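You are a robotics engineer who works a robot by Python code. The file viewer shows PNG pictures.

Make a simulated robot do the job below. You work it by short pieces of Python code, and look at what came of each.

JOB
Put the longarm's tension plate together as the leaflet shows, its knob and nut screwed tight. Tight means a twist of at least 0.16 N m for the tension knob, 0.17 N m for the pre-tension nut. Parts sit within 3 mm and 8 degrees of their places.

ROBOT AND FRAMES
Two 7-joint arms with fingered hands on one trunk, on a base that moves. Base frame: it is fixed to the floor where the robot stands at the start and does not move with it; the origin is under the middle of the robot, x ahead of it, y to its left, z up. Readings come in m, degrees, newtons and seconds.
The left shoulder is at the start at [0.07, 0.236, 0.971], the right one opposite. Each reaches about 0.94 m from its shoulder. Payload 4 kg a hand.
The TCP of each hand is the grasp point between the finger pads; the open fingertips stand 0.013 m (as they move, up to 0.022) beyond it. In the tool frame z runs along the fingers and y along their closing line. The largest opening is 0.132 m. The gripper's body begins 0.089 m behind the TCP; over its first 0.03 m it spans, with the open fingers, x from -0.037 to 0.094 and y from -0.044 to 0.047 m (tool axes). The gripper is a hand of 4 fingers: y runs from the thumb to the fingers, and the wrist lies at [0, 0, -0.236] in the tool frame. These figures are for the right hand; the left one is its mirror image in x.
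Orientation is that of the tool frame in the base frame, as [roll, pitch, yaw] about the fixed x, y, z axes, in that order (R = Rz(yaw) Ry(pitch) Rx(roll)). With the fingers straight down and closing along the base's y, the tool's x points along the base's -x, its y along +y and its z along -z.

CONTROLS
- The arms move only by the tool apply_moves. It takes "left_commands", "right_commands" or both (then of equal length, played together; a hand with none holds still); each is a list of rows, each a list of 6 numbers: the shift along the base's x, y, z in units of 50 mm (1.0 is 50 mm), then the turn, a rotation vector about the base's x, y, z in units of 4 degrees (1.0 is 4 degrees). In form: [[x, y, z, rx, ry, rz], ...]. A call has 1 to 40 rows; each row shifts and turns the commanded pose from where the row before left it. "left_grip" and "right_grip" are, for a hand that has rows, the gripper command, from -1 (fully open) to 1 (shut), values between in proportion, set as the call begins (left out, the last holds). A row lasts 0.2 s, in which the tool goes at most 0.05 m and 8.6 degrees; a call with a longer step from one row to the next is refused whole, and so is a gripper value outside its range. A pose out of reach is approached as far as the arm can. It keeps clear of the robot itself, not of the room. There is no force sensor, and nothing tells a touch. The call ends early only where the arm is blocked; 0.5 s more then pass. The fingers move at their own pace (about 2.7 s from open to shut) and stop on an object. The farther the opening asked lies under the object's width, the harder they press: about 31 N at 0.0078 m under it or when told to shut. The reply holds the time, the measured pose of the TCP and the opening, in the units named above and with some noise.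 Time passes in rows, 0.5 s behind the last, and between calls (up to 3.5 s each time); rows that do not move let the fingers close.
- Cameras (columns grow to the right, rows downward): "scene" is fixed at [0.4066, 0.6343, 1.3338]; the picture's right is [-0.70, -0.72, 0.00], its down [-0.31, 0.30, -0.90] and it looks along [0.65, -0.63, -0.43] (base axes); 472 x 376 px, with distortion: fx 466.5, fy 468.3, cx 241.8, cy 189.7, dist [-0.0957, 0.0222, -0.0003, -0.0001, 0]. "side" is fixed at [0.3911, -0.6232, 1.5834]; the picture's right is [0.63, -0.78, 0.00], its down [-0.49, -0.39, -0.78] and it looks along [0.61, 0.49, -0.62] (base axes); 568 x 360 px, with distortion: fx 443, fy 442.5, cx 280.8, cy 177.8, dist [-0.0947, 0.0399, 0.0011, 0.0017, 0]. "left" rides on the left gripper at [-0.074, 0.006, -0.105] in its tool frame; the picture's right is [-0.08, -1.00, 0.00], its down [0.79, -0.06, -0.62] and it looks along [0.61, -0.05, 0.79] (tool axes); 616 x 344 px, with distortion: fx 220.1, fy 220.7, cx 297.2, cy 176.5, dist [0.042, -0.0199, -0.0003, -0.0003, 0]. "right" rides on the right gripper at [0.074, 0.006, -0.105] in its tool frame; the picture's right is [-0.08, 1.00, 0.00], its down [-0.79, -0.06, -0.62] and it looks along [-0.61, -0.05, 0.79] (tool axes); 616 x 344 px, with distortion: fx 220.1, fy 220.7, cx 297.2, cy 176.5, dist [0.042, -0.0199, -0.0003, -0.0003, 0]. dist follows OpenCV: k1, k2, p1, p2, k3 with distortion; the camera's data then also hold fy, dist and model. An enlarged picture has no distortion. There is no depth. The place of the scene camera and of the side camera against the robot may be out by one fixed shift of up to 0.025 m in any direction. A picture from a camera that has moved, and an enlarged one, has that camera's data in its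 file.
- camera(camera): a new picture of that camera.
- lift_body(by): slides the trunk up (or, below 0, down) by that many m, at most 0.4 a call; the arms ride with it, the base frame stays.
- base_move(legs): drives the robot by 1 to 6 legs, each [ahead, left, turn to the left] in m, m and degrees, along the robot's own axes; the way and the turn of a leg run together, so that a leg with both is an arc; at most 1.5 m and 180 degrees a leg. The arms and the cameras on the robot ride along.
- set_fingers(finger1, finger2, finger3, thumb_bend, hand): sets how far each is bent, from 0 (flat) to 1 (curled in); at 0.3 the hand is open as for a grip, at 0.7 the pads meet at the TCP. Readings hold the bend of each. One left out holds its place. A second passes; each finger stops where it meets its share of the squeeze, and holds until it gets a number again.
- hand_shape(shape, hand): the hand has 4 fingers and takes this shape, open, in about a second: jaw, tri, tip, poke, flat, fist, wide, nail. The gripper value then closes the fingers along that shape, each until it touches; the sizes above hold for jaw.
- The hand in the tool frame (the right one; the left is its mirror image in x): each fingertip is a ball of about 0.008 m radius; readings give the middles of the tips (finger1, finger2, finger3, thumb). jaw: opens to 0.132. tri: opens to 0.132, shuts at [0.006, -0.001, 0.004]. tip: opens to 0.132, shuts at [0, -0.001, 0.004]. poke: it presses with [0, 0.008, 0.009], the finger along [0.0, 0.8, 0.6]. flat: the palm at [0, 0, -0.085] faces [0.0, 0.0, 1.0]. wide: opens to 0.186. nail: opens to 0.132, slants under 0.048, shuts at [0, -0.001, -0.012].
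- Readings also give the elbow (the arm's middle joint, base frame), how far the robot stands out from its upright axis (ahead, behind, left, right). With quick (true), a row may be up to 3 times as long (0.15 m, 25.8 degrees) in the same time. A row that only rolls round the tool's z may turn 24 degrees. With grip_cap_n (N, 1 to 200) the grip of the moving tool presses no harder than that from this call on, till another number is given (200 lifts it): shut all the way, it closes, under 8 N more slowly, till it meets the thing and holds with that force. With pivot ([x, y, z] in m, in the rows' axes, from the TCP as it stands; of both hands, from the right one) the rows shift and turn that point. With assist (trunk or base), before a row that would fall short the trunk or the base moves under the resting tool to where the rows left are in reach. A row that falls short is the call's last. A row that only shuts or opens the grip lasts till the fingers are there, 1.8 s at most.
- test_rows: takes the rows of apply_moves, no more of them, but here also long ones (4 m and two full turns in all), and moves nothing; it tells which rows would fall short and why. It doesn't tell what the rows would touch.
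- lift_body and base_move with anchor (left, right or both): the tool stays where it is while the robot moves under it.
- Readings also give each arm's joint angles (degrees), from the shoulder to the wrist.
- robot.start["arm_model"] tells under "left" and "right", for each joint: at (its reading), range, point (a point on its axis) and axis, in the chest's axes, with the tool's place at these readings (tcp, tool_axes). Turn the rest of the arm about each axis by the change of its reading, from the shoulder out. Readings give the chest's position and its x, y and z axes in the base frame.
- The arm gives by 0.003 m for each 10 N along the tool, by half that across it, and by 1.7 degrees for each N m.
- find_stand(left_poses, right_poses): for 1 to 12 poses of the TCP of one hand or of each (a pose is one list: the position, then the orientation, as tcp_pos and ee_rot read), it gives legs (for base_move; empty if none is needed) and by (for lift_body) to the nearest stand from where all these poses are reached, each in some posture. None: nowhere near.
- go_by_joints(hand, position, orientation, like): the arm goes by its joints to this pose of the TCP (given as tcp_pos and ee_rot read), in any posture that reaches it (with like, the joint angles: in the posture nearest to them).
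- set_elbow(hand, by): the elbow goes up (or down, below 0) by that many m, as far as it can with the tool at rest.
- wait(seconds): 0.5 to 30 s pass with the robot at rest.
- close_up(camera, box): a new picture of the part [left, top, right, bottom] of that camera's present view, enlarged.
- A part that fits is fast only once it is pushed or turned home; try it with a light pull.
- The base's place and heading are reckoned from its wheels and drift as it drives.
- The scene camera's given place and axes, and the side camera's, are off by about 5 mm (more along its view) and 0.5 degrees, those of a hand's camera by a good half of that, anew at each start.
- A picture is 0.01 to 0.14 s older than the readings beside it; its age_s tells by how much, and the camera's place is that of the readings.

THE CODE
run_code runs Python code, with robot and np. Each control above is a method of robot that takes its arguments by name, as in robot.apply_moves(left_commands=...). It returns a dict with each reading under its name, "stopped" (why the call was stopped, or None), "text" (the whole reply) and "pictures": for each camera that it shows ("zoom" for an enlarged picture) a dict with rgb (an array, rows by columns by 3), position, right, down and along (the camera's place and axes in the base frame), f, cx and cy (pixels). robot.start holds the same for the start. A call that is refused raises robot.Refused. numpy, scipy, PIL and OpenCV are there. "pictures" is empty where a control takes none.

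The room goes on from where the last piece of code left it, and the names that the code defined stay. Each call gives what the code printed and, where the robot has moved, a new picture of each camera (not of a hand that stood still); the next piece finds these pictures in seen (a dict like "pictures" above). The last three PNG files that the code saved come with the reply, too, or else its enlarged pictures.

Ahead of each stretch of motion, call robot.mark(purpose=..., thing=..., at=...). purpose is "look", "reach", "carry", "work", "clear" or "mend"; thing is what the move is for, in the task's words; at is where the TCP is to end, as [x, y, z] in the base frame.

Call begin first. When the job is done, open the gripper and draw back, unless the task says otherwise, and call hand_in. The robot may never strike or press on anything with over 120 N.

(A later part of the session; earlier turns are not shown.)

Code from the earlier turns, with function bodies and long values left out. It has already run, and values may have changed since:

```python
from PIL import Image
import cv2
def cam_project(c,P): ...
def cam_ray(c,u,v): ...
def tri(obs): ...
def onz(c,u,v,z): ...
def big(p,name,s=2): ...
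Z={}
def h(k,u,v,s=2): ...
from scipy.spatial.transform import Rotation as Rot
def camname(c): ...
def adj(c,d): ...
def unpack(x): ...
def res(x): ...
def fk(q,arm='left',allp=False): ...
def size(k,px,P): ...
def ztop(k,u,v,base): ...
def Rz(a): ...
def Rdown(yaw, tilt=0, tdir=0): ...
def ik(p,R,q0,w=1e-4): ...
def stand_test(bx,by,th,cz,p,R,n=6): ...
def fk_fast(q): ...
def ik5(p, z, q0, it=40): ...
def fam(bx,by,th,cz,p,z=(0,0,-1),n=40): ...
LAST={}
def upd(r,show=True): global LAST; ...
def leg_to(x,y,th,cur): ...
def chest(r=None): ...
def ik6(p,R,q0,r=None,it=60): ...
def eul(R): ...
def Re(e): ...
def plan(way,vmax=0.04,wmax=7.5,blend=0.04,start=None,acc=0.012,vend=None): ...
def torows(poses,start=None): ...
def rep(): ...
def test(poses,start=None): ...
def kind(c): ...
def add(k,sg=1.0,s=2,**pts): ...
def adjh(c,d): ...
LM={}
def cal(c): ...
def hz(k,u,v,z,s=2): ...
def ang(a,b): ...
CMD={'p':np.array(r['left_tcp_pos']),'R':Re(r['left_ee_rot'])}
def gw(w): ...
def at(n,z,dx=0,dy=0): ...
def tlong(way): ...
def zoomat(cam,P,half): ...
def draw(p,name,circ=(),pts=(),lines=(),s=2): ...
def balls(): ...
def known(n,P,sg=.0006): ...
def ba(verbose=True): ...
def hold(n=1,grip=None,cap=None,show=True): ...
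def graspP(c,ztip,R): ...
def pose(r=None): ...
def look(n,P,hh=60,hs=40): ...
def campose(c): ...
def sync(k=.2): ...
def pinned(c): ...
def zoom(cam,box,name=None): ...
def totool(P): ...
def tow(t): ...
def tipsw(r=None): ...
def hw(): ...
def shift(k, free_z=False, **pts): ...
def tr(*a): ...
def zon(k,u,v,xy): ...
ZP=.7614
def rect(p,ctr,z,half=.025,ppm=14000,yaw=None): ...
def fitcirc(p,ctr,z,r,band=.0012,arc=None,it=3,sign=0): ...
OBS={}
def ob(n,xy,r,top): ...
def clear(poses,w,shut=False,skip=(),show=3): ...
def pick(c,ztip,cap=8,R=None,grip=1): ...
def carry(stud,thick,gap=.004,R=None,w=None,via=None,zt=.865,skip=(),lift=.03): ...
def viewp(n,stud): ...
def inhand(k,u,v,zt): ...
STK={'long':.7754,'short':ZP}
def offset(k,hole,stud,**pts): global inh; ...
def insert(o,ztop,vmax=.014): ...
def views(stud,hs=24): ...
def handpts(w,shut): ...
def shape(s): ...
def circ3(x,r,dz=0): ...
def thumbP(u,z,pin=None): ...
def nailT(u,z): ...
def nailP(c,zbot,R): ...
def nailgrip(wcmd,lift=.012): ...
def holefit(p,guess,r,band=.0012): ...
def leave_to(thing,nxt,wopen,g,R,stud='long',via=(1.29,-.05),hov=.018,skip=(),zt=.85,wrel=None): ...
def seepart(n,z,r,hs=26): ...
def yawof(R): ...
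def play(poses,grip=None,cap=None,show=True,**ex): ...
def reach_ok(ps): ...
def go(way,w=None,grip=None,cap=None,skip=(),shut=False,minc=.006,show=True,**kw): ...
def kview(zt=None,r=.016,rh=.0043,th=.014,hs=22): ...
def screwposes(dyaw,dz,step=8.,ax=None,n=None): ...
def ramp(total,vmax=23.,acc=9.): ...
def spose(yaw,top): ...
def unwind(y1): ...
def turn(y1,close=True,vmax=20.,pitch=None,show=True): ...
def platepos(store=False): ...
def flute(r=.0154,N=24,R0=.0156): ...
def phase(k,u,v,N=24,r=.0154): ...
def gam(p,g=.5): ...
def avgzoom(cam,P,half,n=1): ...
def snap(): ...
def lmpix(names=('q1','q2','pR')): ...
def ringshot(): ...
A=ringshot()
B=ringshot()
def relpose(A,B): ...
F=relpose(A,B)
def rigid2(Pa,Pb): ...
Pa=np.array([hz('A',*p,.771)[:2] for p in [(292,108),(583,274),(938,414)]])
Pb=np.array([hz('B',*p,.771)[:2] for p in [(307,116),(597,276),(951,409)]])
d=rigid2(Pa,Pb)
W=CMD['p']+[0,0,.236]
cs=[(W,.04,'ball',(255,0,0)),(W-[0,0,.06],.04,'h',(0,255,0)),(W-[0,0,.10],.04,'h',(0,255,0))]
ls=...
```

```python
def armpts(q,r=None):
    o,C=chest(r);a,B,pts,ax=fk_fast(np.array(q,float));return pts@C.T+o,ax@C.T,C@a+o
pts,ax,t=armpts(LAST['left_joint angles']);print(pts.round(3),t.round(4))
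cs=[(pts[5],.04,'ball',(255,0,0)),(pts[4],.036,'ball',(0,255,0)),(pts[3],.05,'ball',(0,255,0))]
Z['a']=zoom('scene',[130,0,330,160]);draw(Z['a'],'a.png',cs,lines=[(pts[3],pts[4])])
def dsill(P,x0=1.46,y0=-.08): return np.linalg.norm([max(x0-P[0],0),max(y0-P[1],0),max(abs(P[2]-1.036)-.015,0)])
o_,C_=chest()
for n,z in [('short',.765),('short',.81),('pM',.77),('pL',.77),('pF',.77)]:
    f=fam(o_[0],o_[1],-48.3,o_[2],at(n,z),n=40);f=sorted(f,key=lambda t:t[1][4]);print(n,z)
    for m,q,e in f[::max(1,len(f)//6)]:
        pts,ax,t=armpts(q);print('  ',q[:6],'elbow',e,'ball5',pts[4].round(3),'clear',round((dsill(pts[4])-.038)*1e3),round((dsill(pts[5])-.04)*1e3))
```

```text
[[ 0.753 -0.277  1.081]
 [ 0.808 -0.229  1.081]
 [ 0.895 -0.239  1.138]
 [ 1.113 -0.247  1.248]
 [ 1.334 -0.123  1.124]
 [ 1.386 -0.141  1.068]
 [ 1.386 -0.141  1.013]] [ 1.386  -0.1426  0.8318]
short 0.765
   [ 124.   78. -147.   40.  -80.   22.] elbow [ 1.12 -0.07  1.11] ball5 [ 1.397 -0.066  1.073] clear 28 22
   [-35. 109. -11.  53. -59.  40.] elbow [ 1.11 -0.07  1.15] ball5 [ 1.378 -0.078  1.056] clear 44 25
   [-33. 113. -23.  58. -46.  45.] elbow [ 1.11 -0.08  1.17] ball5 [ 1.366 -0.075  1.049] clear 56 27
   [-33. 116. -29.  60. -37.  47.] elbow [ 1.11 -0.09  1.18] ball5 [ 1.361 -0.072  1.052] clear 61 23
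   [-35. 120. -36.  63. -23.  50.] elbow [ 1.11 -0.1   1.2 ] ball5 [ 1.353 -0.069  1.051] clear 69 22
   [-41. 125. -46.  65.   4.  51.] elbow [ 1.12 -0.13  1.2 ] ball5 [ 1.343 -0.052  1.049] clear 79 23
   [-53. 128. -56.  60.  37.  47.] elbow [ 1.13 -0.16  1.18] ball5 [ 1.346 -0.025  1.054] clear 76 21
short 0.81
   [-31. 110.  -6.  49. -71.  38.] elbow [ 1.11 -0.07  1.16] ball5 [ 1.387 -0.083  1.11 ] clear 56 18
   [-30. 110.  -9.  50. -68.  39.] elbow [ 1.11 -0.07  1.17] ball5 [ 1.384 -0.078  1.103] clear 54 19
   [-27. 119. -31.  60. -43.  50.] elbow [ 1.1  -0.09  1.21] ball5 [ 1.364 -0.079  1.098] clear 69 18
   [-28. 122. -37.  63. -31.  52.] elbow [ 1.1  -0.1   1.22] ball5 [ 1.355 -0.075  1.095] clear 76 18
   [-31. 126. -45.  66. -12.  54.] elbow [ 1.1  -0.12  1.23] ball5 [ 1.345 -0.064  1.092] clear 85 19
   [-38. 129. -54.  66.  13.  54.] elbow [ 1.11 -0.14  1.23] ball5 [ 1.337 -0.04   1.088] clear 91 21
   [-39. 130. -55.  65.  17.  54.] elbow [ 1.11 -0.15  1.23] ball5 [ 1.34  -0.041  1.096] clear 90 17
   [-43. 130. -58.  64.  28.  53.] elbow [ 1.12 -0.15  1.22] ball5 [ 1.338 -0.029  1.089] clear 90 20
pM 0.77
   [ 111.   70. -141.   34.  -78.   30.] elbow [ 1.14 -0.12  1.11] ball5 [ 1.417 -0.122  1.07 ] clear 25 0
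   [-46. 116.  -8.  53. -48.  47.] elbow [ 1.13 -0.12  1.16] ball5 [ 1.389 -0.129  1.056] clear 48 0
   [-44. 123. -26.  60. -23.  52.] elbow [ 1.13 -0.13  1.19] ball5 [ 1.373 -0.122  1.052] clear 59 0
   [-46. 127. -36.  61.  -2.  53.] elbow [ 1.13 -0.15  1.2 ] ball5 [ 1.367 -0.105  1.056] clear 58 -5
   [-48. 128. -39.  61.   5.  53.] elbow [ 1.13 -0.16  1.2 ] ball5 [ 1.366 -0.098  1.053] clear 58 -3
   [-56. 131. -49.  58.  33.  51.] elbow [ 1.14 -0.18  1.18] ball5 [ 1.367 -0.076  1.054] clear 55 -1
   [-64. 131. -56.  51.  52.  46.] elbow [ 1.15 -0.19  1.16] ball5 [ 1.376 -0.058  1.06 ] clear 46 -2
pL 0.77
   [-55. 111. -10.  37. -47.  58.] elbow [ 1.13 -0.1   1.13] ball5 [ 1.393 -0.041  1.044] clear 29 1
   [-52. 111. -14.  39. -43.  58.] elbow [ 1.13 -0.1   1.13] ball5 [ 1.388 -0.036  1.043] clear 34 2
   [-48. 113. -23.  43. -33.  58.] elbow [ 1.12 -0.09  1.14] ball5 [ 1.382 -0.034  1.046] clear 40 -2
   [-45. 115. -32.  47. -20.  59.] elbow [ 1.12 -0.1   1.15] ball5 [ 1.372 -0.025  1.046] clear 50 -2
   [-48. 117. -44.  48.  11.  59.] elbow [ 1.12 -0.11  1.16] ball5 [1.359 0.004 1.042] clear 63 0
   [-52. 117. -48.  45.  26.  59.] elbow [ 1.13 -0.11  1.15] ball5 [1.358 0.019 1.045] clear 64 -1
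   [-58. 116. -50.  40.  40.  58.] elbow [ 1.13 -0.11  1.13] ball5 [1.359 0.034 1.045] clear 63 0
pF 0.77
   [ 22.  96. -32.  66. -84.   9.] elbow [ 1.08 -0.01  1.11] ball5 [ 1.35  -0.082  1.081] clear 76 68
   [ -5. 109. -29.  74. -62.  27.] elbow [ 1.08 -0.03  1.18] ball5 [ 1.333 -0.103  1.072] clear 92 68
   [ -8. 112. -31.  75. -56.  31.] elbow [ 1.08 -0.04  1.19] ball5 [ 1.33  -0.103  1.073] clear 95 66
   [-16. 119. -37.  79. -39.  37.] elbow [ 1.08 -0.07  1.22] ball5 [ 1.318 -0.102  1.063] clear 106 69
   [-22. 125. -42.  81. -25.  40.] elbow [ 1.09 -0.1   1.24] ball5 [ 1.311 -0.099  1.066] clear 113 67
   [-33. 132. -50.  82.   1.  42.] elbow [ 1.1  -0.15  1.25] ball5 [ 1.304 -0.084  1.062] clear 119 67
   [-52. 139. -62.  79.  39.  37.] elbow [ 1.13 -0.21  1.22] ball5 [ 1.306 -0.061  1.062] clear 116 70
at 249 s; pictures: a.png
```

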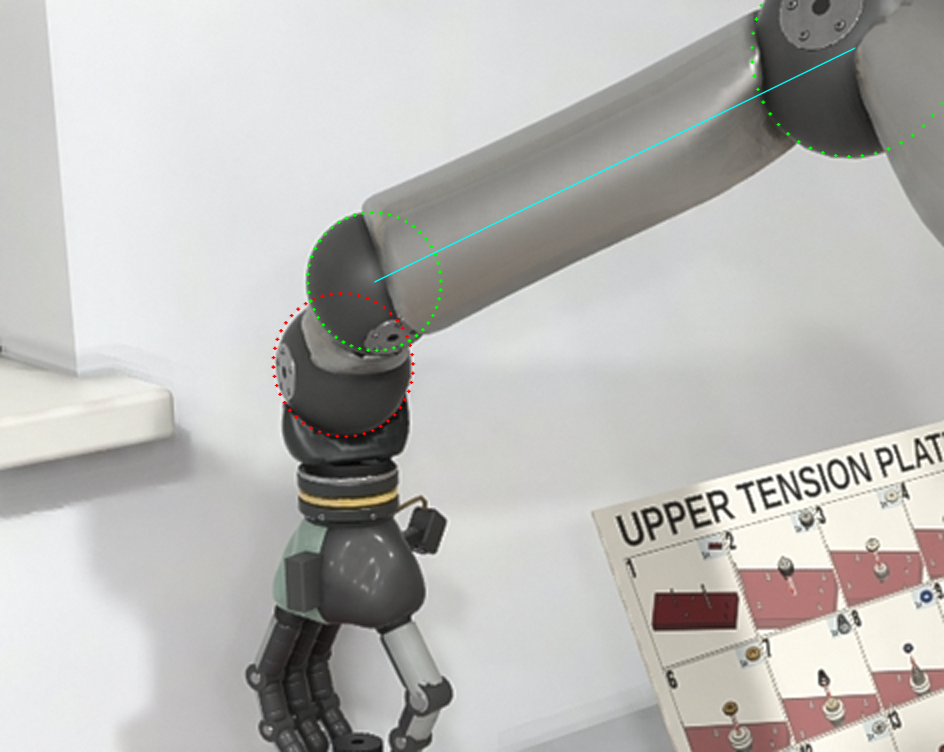

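```python
CMD['p']=CMD['p']+np.array([-.0004,.0008,-.0010])
for yaw in (55,65,75,85):
    R=Rdown(yaw);g=graspP(LM['spacer'],.760,R);print(yaw,clear([(g,R)],.034,False,('spacer',)),clear([(g,R)],.012,True,('spacer',)))
R=Rdown(70);g=graspP(LM['spacer'],.7598,R)
robot.mark(purpose='reach',thing='spacer',at=g.tolist())
p0=CMD['p'].copy()
way=[(p0+[0,0,.04],Rdown(-76)),(np.array([1.27,.07,.88]),Rdown(0)),(g+[0.0,0,.06],Rdown(64)),(g+[0,0,.02],R)]
go(way,w=.05,grip=gw(.036),cap=10,skip=('spacer','long','Lstack2'),blend=.04,wmax=8.4,vmax=.045);sync(.3)
c,r=seepart('spacer',.762,.0093,hs=20)
```

```text
55 [('spring', 11.5, 'th'), ('guide2', 39.8, 'f'), ('guide3', 39.9, 'f')] [('spring', 10.5, 'th'), ('guide3', 33.5, 'f'), ('guide2', 35.1, 'f')]
65 [('spring', 16.1, 'th'), ('guide3', 34.0, 'f'), ('guide2', 34.2, 'f')] [('spring', 13.8, 'th'), ('guide3', 29.7, 'f'), ('guide2', 31.8, 'f')]
75 [('spring', 20.3, 'th'), ('guide3', 28.5, 'f'), ('guide2', 29.0, 'f')] [('spring', 10.5, 'f'), ('guide3', 26.4, 'f'), ('guide2', 27.5, 'f')]
85 [('spring', 15.6, 'f'), ('guide2', 22.5, 'f'), ('guide1', 22.6, 'f')] [('spring', 5.8, 'f'), ('guide2', 21.8, 'f'), ('guide3', 21.8, 'f')]
rows 22 clear [('spring', 24.7, 'th'), ('guide2', 33.9, 'f'), ('guide1', 34.5, 'f')]
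t 254.6 tcp [1.1082 0.305  0.7821] err mm [-1.2 -0.8 -1.7] rot err [ 0.   0.1 -0.4] w 0.0379 q [29.0, 125.0, -125.0, 70.0, 1.0, 50.0, -80.0] elbow [0.96 0.04 1.23] chest z 1.0804
  tips [[-0.0229, 0.0255, 0.0056], [-0.0004, 0.0259, 0.0047], [0.023, 0.0258, 0.0045], [-0.0001, -0.0281, 0.0028]]
spacer [1.1106 0.3054 0.762 ] dia 17.57 0.8333333333333334 off [ 0.3 -0.  -0.3]
at 255 s; pictures: scene, left, side, a.png, b.png
```

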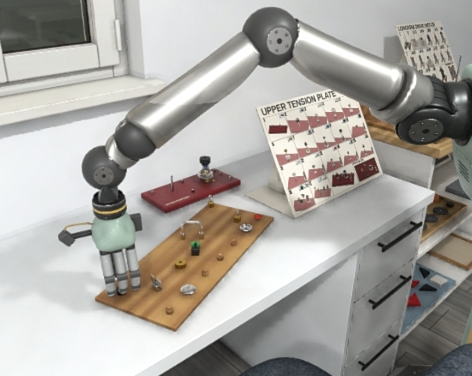

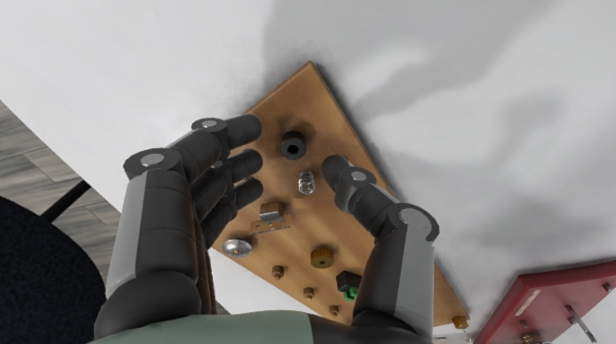

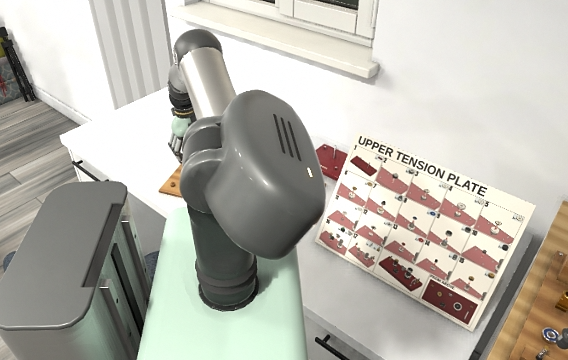

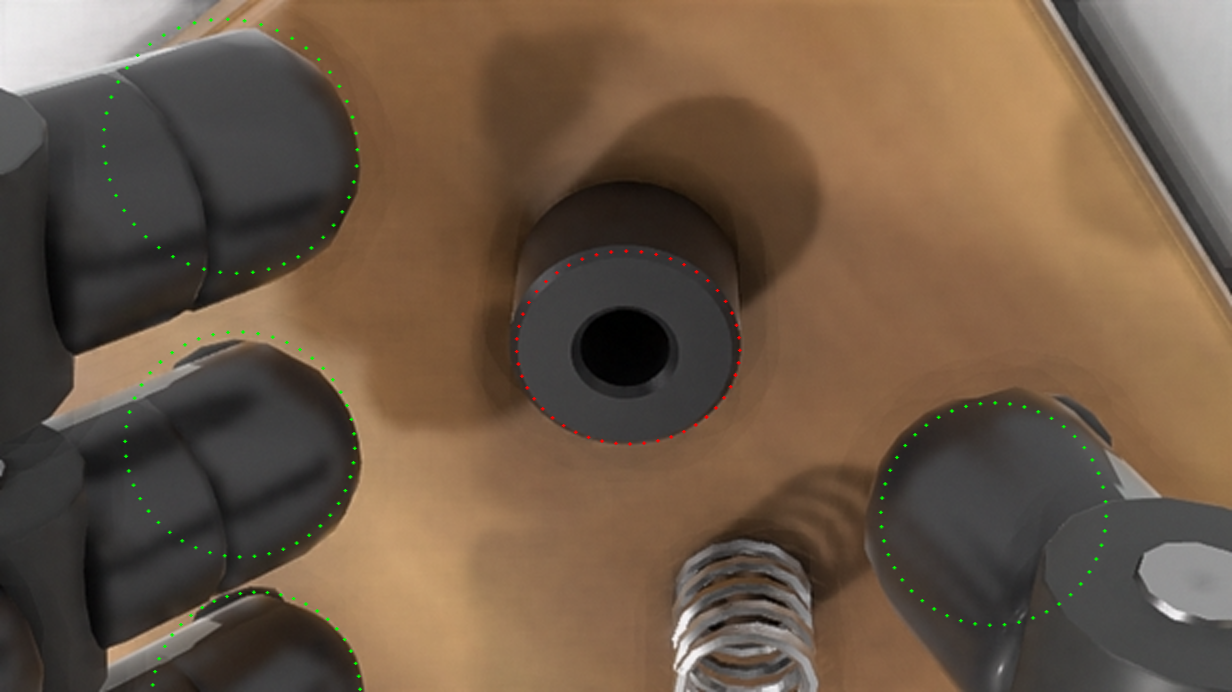

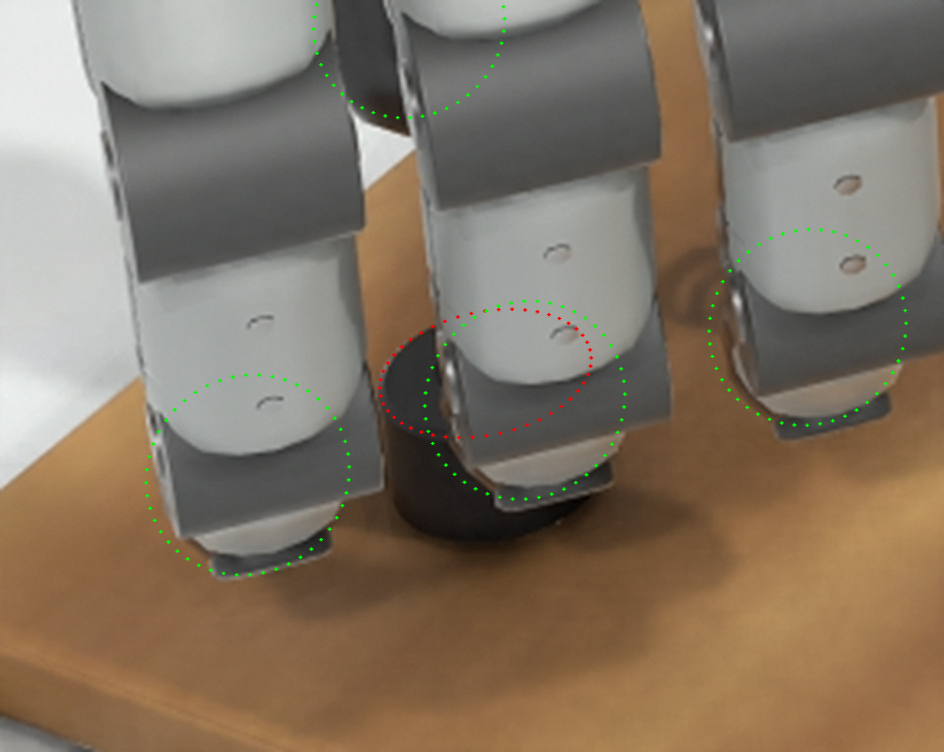

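```python
c=hz('wh',625,352,.7625);print(c);LM['spacer']=c
R=CMD['R'];g=graspP(c,.7602,R)
ps=plan([(g+[0,0,.008],R),(g,R)],acc=.007);print(clear(ps,.038,False,('spacer',)),reach_ok(ps));play(ps)
hold(4,grip=gw(.010),cap=10)
robot.mark(purpose='carry',thing='spacer',at=[1.4014,-.0337,.775])
play(plan([(CMD['p']+[0,0,.012],R)],acc=.004,vmax=.007))
inh=np.array([0,0,.001])
a,b=look('w',hw(),60,22);draw(a,'a.png',[(hw(),.009,'h',(255,0,0))]+balls());draw(b,'b.png',[(hw(),.009,'h',(255,0,0))]+balls())
```

```text
[1.11045129 0.30565252 0.7625    ]
[('spring', 19.2, 'th'), ('guide2', 32.0, 'f'), ('guide3', 32.0, 'f')] True
t 255.6 tcp [1.1106 0.3045 0.764 ] err mm [ 1.1 -1.5 -0.2] rot err [-0.1  0.1 -0.3] w 0.0379 q [31.0, 123.0, -127.0, 68.0, 1.0, 49.0, -80.0] elbow [0.97 0.05 1.22] chest z 1.0804
  tips [[-0.0229, 0.0255, 0.0056], [-0.0004, 0.0259, 0.0047], [0.023, 0.0258, 0.0045], [-0.0001, -0.0281, 0.0028]]
t 257.4 tcp [1.1105 0.3045 0.7644] err mm [ 1.  -1.5  0.2] rot err [ 0.   0.1 -0.3] w 0.0132 q [31.0, 123.0, -127.0, 68.0, 1.0, 49.0, -80.0] elbow [0.97 0.05 1.22] chest z 1.0804
  tips [[-0.0233, 0.0099, 0.004], [-0.0001, 0.0166, 0.0061], [0.0234, 0.0092, 0.0029], [0.0005, -0.0132, 0.0009]]
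t 258.5 tcp [1.1109 0.3052 0.7745] err mm [ 1.4 -0.8 -1.7] rot err [ 0.   0.1 -0.3] w 0.0121 q [30.0, 124.0, -126.0, 69.0, 1.0, 50.0, -80.0] elbow [0.96 0.05 1.22] chest z 1.0804
  tips [[-0.023, 0.0085, 0.0028], [-0.0001, 0.0166, 0.0061], [0.0226, 0.0077, 0.0032], [0.0005, -0.0132, 0.0009]]
at 258 s; pictures: scene, left, side, a.png, b.png
```

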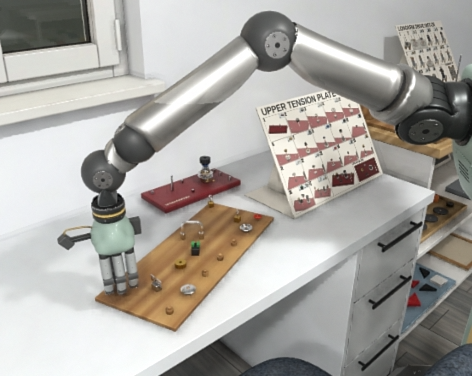

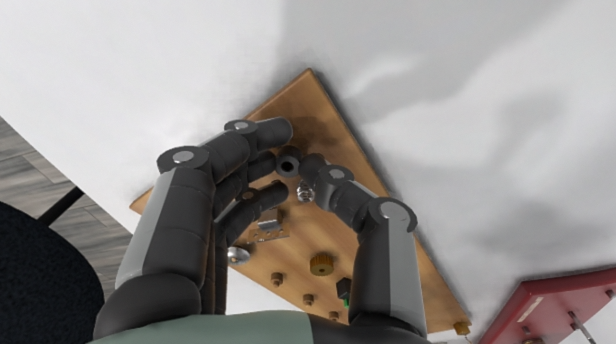

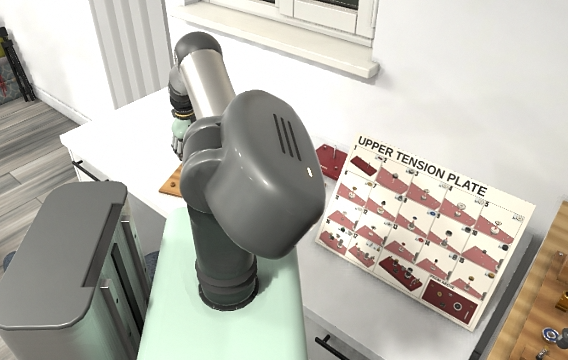

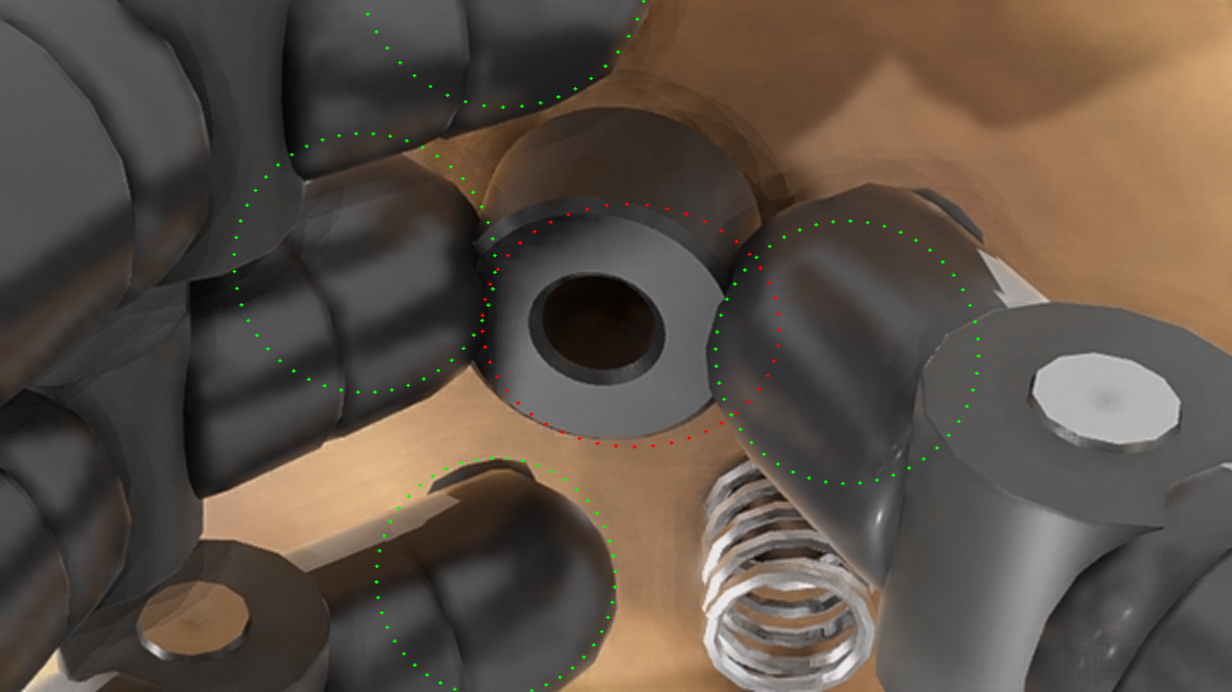

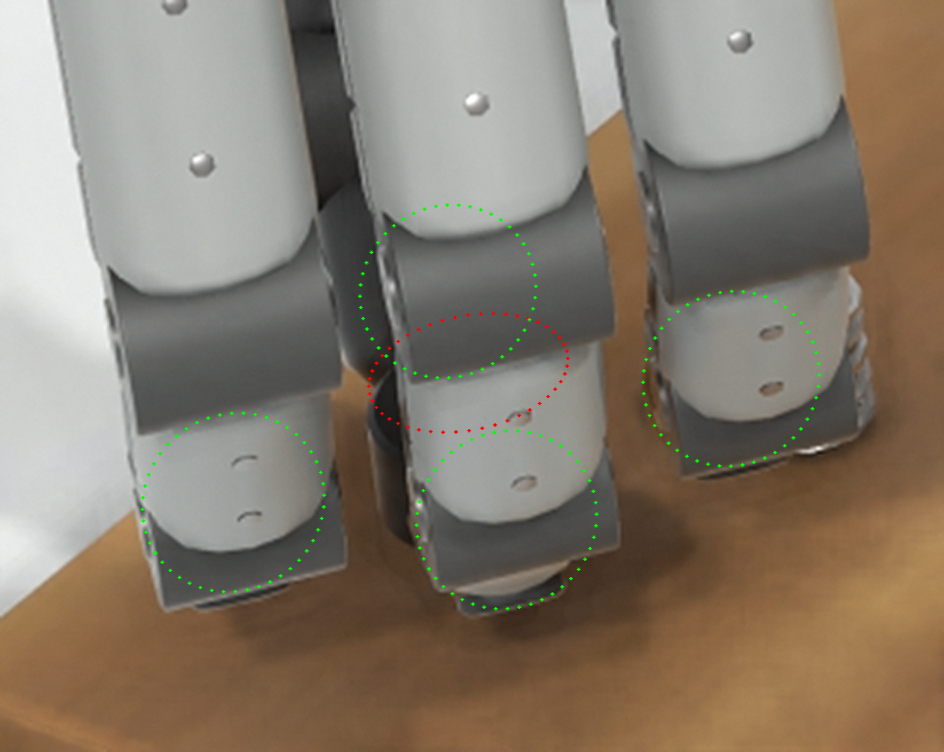

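```python
del OBS['spacer']
inh=inhand('wh',597,328,.0015);print(inh)
Rx=lambda a:Rot.from_euler('x',a,degrees=True).as_matrix();Ry=lambda a:Rot.from_euler('y',a,degrees=True).as_matrix()
R=Rdown(158)@Rx(-3.5);tgt=np.array([*LM['short'][:2],LM['short'][2]+.012+.005])-R@inh;p0=CMD['p'].copy()
way=[(p0+[0,0,.04],Rdown(74)),(np.array([1.28,.11,.86]),Rdown(120)),(tgt+[0,0,.022],R),(tgt,R)]
go(way,shut=True,skip=('short',),blend=.04,wmax=8,vmax=.045);sync(.3)
def viewq(stud,box=[150,20,470,199],r=.0041,hs=24,dz=-.01):
    Z['xh']=zoom('left',box);draw(Z['xh'],'a.png',[(hw(),r,'h',(255,0,0))],pts=[LM[k] for k in ('q1','q2','pR','pM','pF','pL','short')],lines=[(LM[stud],LM[stud]*[1,1,0]+[0,0,ZP])])
    Z['xs']=zoomat('scene',hw()+[0,0,dz],hs);draw(Z['xs'],'b.png',[(hw(),r,'h',(255,0,0))],lines=[(LM[stud]+[0,0,.03],LM[stud]*[1,1,0]+[0,0,ZP])])
viewq('short')
```

```text
[0.00037561 0.00203398 0.00150053]
rows 16 clear [('sill', 5.5, 'body'), ('spring', 16.3, 'f'), ('guide3', 28.1, 'f')]
Traceback (most recent call last):
  File "code135", line 6, in <module>
    go(way,shut=True,skip=('short',),blend=.04,wmax=8,vmax=.045);sync(.3)
    ~~^^^^^^^^^^^^^^^^^^^^^^^^^^^^^^^^^^^^^^^^^^^^^^^^^^^^^^^^^^
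  File "code100", line 20, in go
    if cl[0][1]<minc*1e3:raise RuntimeError('too close')
                         ^^^^^^^^^^^^^^^^^^^^^^^^^^^^^^^
RuntimeError: too close
at 258 s; pictures: none, as the robot has not moved
```

```python
_handpts=handpts
def handpts(w,shut):
    P,r,n=_handpts(w,shut);r=r.copy()
    for i in range(len(n)):
        if n[i]=='body' and P[i,2]<-.16:r[i]=.04
    return P,r,n
go(way,shut=True,skip=('short',),blend=.04,wmax=8,vmax=.045);sync(.3)
def viewq(stud,box=[150,20,470,199],r=.0041,hs=24,dz=-.01):
    Z['xh']=zoom('left',box);draw(Z['xh'],'a.png',[(hw(),r,'h',(255,0,0))],pts=[LM[k] for k in ('q1','q2','pR','pM','pF','pL','short')],lines=[(LM[stud],LM[stud]*[1,1,0]+[0,0,ZP])])
    Z['xs']=zoomat('scene',hw()+[0,0,dz],hs);draw(Z['xs'],'b.png',[(hw(),r,'h',(255,0,0))],lines=[(LM[stud]+[0,0,.03],LM[stud]*[1,1,0]+[0,0,ZP])])
viewq('short')
```

```text
rows 16 clear [('sill', 15.5, 'body'), ('spring', 16.3, 'f'), ('guide3', 28.1, 'f')]
t 262.9 tcp [ 1.4024 -0.0305  0.825 ] err mm [ 0.5  1.1 -1.6] rot err [-0.1  0.1 -0.2] w 0.0107 q [-27.0, 118.0, -30.0, 55.0, -46.0, 56.0, 13.0] elbow [ 1.1  -0.09  1.2 ] chest z 1.0823
  tips [[-0.0239, 0.0118, 0.0051], [-0.0002, 0.0146, 0.0059], [0.0233, 0.0103, 0.006], [-0.0001, -0.016, 0.0036]]
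at 263 s; pictures: scene, left, side, a.png, b.png
```

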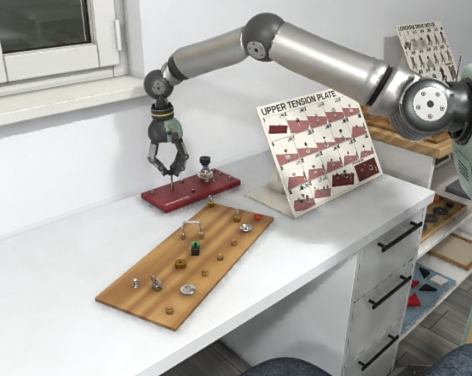

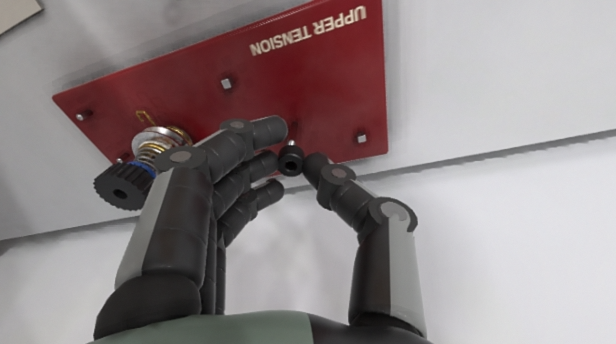

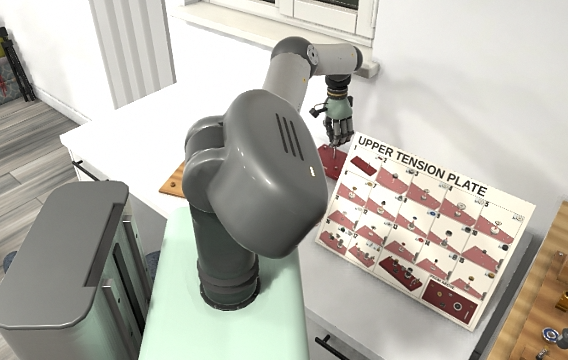

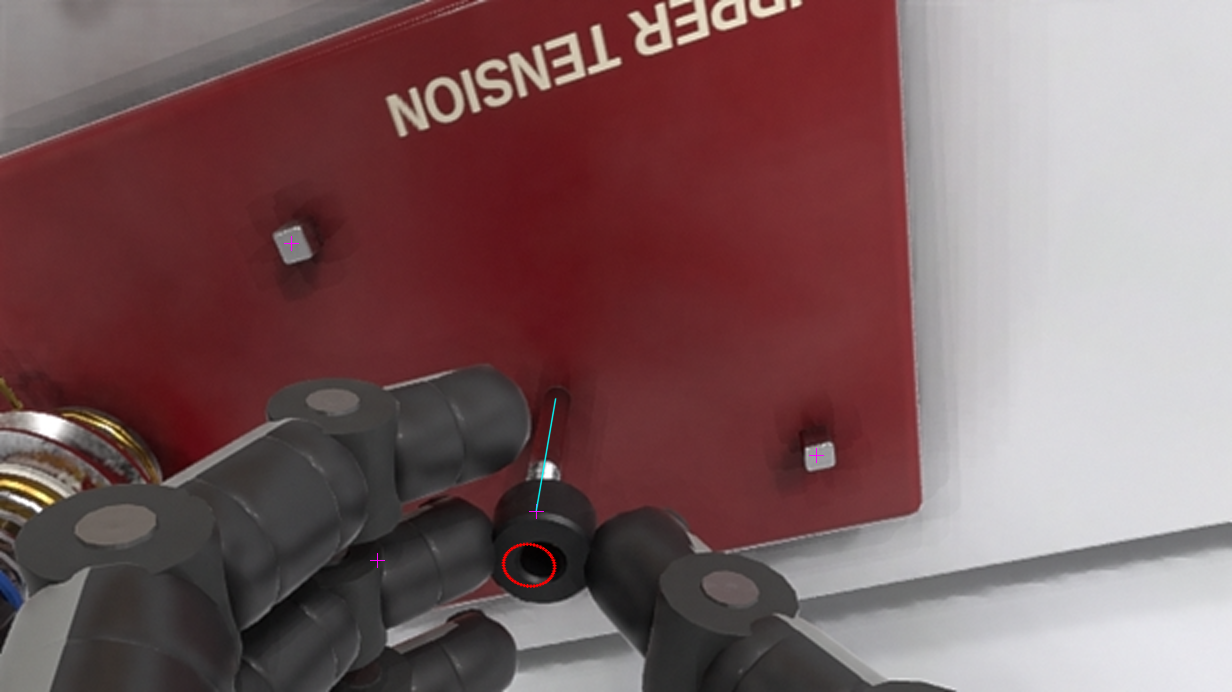

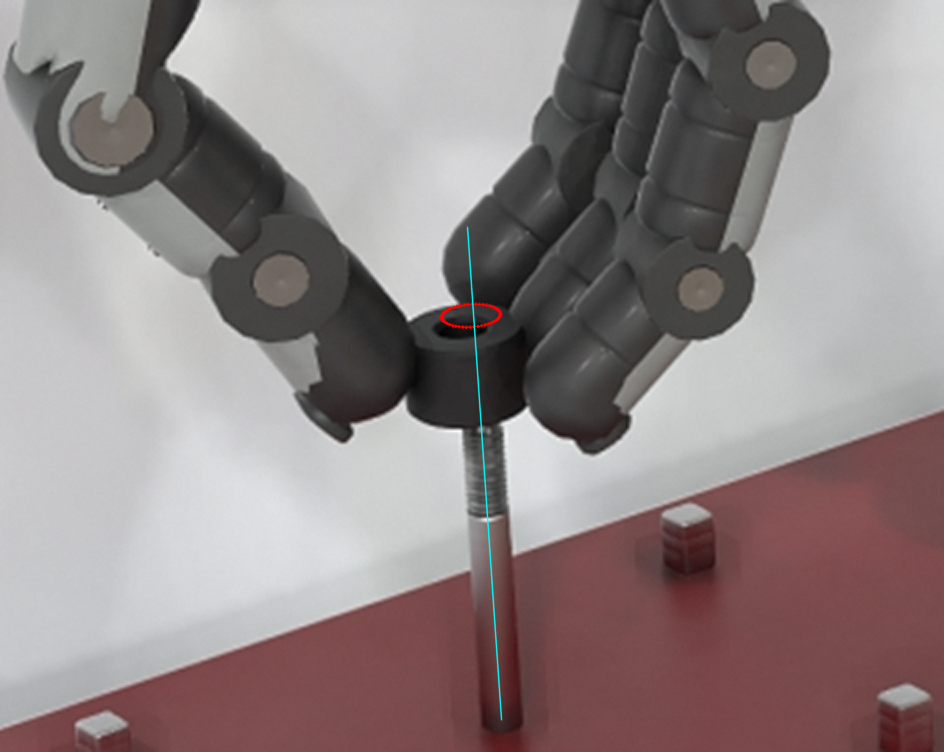

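```python
P=tr(('xh',540,563),('xs',462,326));print(totool(P))
inh[2]=.0025
s=shift('xh',pF=(294,244),pL=(819,456))
def inhand2(k,u,v,zt):
    c,a,b=h(k,u,v);o,d=cam_ray(cal(c),a,b);o=totool(o);d=CMD['R'].T@d;return o+d*(zt-o[2])/d[2]
inh=inhand2('xh',540,563,inh[2]);o=hw()-LM['short']-s;print(inh,o*1e3)
```

```text
[ 1.4025 -0.0321  0.8231] [0.24 0.24]
[0.00078325 0.00043651 0.00300941]
shift mm [0.3  0.56 0.21] rms 0.2
[0.0005224  0.00022286 0.0025    ] [ 0.65144606  1.32312492 15.20618292]
at 263 s; pictures: none, as the robot has not moved
```

```python
def insert(o,ztop,vmax=.014,acc=.003):
    p0=CMD['p'].copy();p1=p0-[o[0],o[1],.001];p2=p1.copy();p2[2]=ztop-(CMD['R']@inh)[2]
    ps=plan([(p1,CMD['R']),(p2,CMD['R'])],acc=acc,vmax=vmax,blend=.001);assert reach_ok(ps);play(ps)
STK['short']=ZP
insert(np.array([.0008,.00145]),ZP+.012+.0006);views('short')
```

```text
t 265.0 tcp [ 1.4027 -0.0336  0.7764] err mm [ 1.5 -0.9 -0.1] rot err [-0.   0.1 -0.2] w 0.0105 q [-32.0, 114.0, -26.0, 55.0, -43.0, 52.0, 16.0] elbow [ 1.11 -0.09  1.18] chest z 1.0823
  tips [[-0.0239, 0.0118, 0.0051], [-0.0002, 0.0146, 0.0059], [0.0233, 0.0103, 0.006], [-0.0001, -0.016, 0.0036]]
at 265 s; pictures: scene, left, side, a.png, b.png
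```

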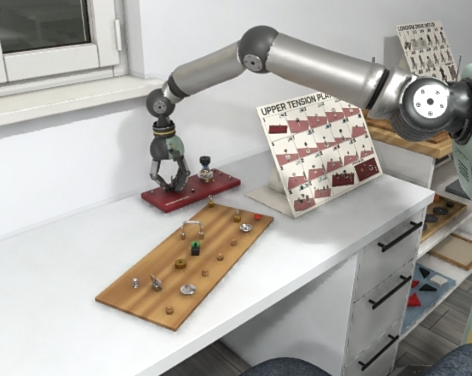

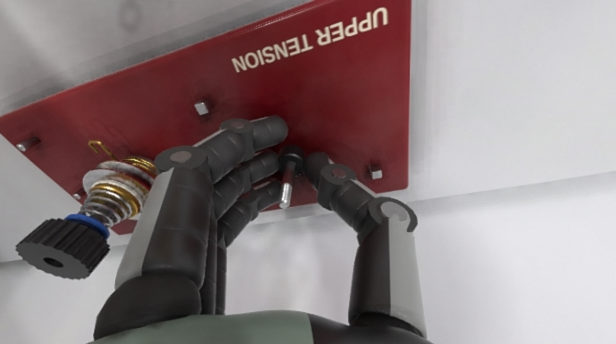

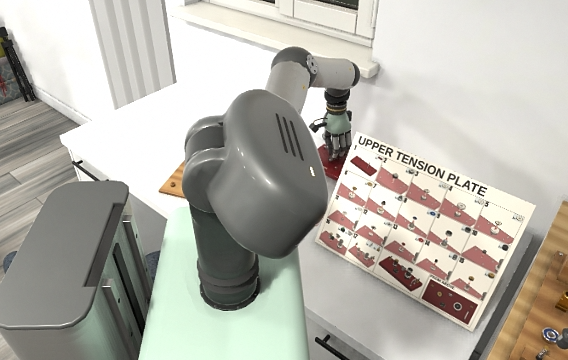

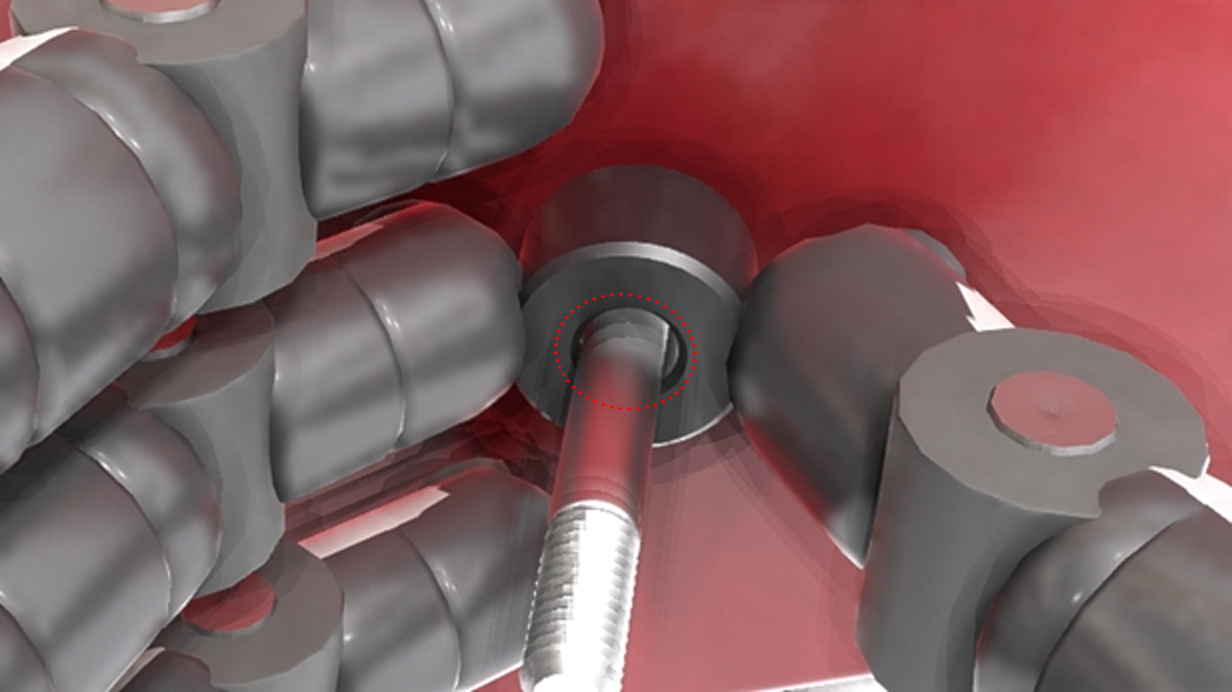

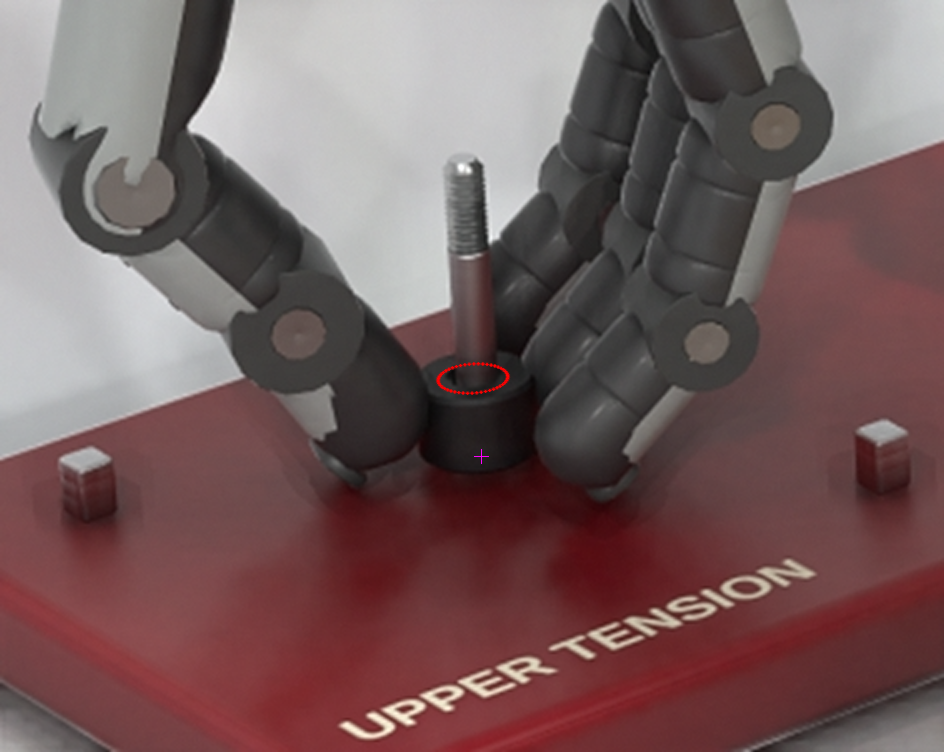

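```python
play([(CMD['p']-[0,0,.0012],CMD['R'])]);views('short')
_s=LAST['left_shape'];LAST['left_shape']='nail'
for yaw in range(70,200,15):
    R=Rdown(yaw);g=nailP(LM['dome'],.7585,R)
    print(yaw,clear([(g,R)],.041,False,('dome',)),clear([(g,R)],.02,True,('dome',)))
for yaw in range(85,190,10):
    R=Rdown(yaw);g=nailP(LM['short'],.7734,R)
    print('stud',yaw,clear([(g,R)],.041,False,('short',)),clear([(g,R)],.02,True,('short',)))
LAST['left_shape']=_s
Z['d']=zoomat('scene',at('dome',.76),18);draw(Z['d'],'c.png',[(at('dome',.7585),.0155,'h',(255,0,0))])
```

```text
t 265.6 tcp [ 1.4013 -0.0339  0.7756] err mm [ 0.1 -1.2  0.3] rot err [-0.1  0.1 -0.3] w 0.0106 q [-32.0, 114.0, -26.0, 55.0, -43.0, 52.0, 16.0] elbow [ 1.11 -0.09  1.18] chest z 1.0824
  tips [[-0.0231, 0.0115, 0.0049], [-0.0002, 0.0146, 0.0059], [0.0233, 0.0103, 0.006], [-0.0001, -0.016, 0.0036]]
70 [('nut', 15.5, 'th'), ('guide1', 33.9, 'th'), ('ped_brass', 34.1, 'th')] [('nut', 21.9, 'th'), ('ped_white1', 23.2, 'idle'), ('guide1', 33.7, 'th')]
85 [('nut', 23.0, 'th'), ('guide3', 23.8, 'th'), ('guide2', 24.0, 'th')] [('guide2', 23.0, 'th'), ('guide1', 23.6, 'th'), ('guide3', 24.4, 'th')]
100 [('guide3', 9.2, 'th'), ('guide2', 9.3, 'th'), ('guide1', 12.1, 'th')] [('guide2', 10.3, 'th'), ('guide1', 10.9, 'th'), ('guide3', 12.1, 'th')]
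115 [('guide2', -4.2, 'th'), ('guide3', -2.2, 'th'), ('guide1', -1.9, 'th')] [('guide1', -1.3, 'th'), ('guide2', -0.5, 'th'), ('guide3', 3.9, 'th')]
130 [('guide1', -11.0, 'th'), ('guide2', -8.1, 'th'), ('guide0', -6.2, 'th')] [('guide1', -7.2, 'th'), ('guide0', -5.8, 'th'), ('guide2', -3.7, 'th')]
145 [('guide0', -8.7, 'th'), ('guide1', -6.1, 'th'), ('guide2', 1.2, 'th')] [('guide0', -7.1, 'th'), ('guide1', -4.3, 'th'), ('guide2', 3.7, 'th')]
160 [('guide0', 4.5, 'th'), ('guide1', 7.9, 'th'), ('guide2', 15.6, 'th')] [('guide0', 3.0, 'th'), ('guide1', 7.2, 'th'), ('ped_brass', 12.6, 'idle')]
175 [('ped_white1', 13.1, 'th'), ('ped_brass', 13.8, 'f2'), ('guide0', 16.9, 'th')] [('ped_brass', -1.8, 'idle'), ('guide0', 15.3, 'th'), ('ped_white1', 16.2, 'th')]
190 [('ped_white1', 2.1, 'th'), ('ped_brass', 3.4, 'f2'), ('ped_blue', 15.3, 'idle')] [('ped_brass', -2.0, 'idle'), ('ped_white1', 8.7, 'th'), ('guide0', 26.5, 'th')]
stud 85 [('eye1', 15.9, 'idle'), ('sill', 24.1, 'body'), ('pF', 29.9, 'f2')] [('pF', 22.6, 'idle'), ('sill', 24.1, 'body'), ('eye1', 34.7, 'idle')]
stud 95 [('eye1', 16.0, 'idle'), ('pF', 22.1, 'f2'), ('sill', 24.1, 'body')] [('pF', 14.2, 'idle'), ('sill', 24.1, 'body'), ('eye1', 36.9, 'idle')]
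stud 105 [('pF', 14.3, 'f2'), ('eye1', 21.2, 'idle'), ('sill', 24.1, 'body')] [('pF', 8.0, 'idle'), ('sill', 24.1, 'body'), ('pL', 31.5, 'th')]
stud 115 [('pF', 7.8, 'f2'), ('eye1', 14.3, 'idle'), ('sill', 24.0, 'body')] [('pF', 7.1, 'idle'), ('sill', 24.0, 'body'), ('pL', 24.7, 'th')]
stud 125 [('pF', 4.4, 'f2'), ('pL', 17.1, 'th'), ('eye1', 19.6, 'idle')] [('pF', 11.2, 'f2'), ('pL', 18.3, 'th'), ('sill', 23.9, 'body')]
stud 135 [('pF', 5.1, 'f2'), ('pL', 9.4, 'th'), ('Lstack', 12.8, 'idle')] [('pF', 9.9, 'idle'), ('pL', 12.5, 'th'), ('Lstack', 13.3, 'idle')]
stud 145 [('Lstack', -4.1, 'idle'), ('Lstack2', 1.1, 'idle'), ('pL', 3.4, 'th')] [('Lstack', 2.9, 'idle'), ('pF', 6.6, 'idle'), ('pL', 8.4, 'th')]
stud 155 [('Lstack2', -11.0, 'idle'), ('Lstack', -9.3, 'idle'), ('long', -1.3, 'idle')] [('Lstack', -2.8, 'idle'), ('Lstack2', 3.2, 'idle'), ('pL', 6.8, 'th')]
stud 165 [('Lstack2', -10.2, 'idle'), ('Lstack', -9.3, 'idle'), ('long', -0.1, 'idle')] [('Lstack', 0.6, 'idle'), ('Lstack2', 6.6, 'idle'), ('pL', 8.4, 'th')]
stud 175 [('Lstack', -9.3, 'idle'), ('Lstack2', -3.9, 'idle'), ('hook', 3.8, 'idle')] [('Lstack', 5.2, 'idle'), ('Lstack2', 11.2, 'idle'), ('pL', 12.6, 'th')]
stud 185 [('Lstack2', -11.0, 'idle'), ('Lstack', -9.3, 'idle'), ('long', -5.2, 'idle')] [('Lstack', -2.3, 'idle'), ('Lstack2', 3.7, 'idle'), ('pM', 8.5, 'idle')]
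at 266 s; pictures: scene, side, a.png, b.png, c.png
```

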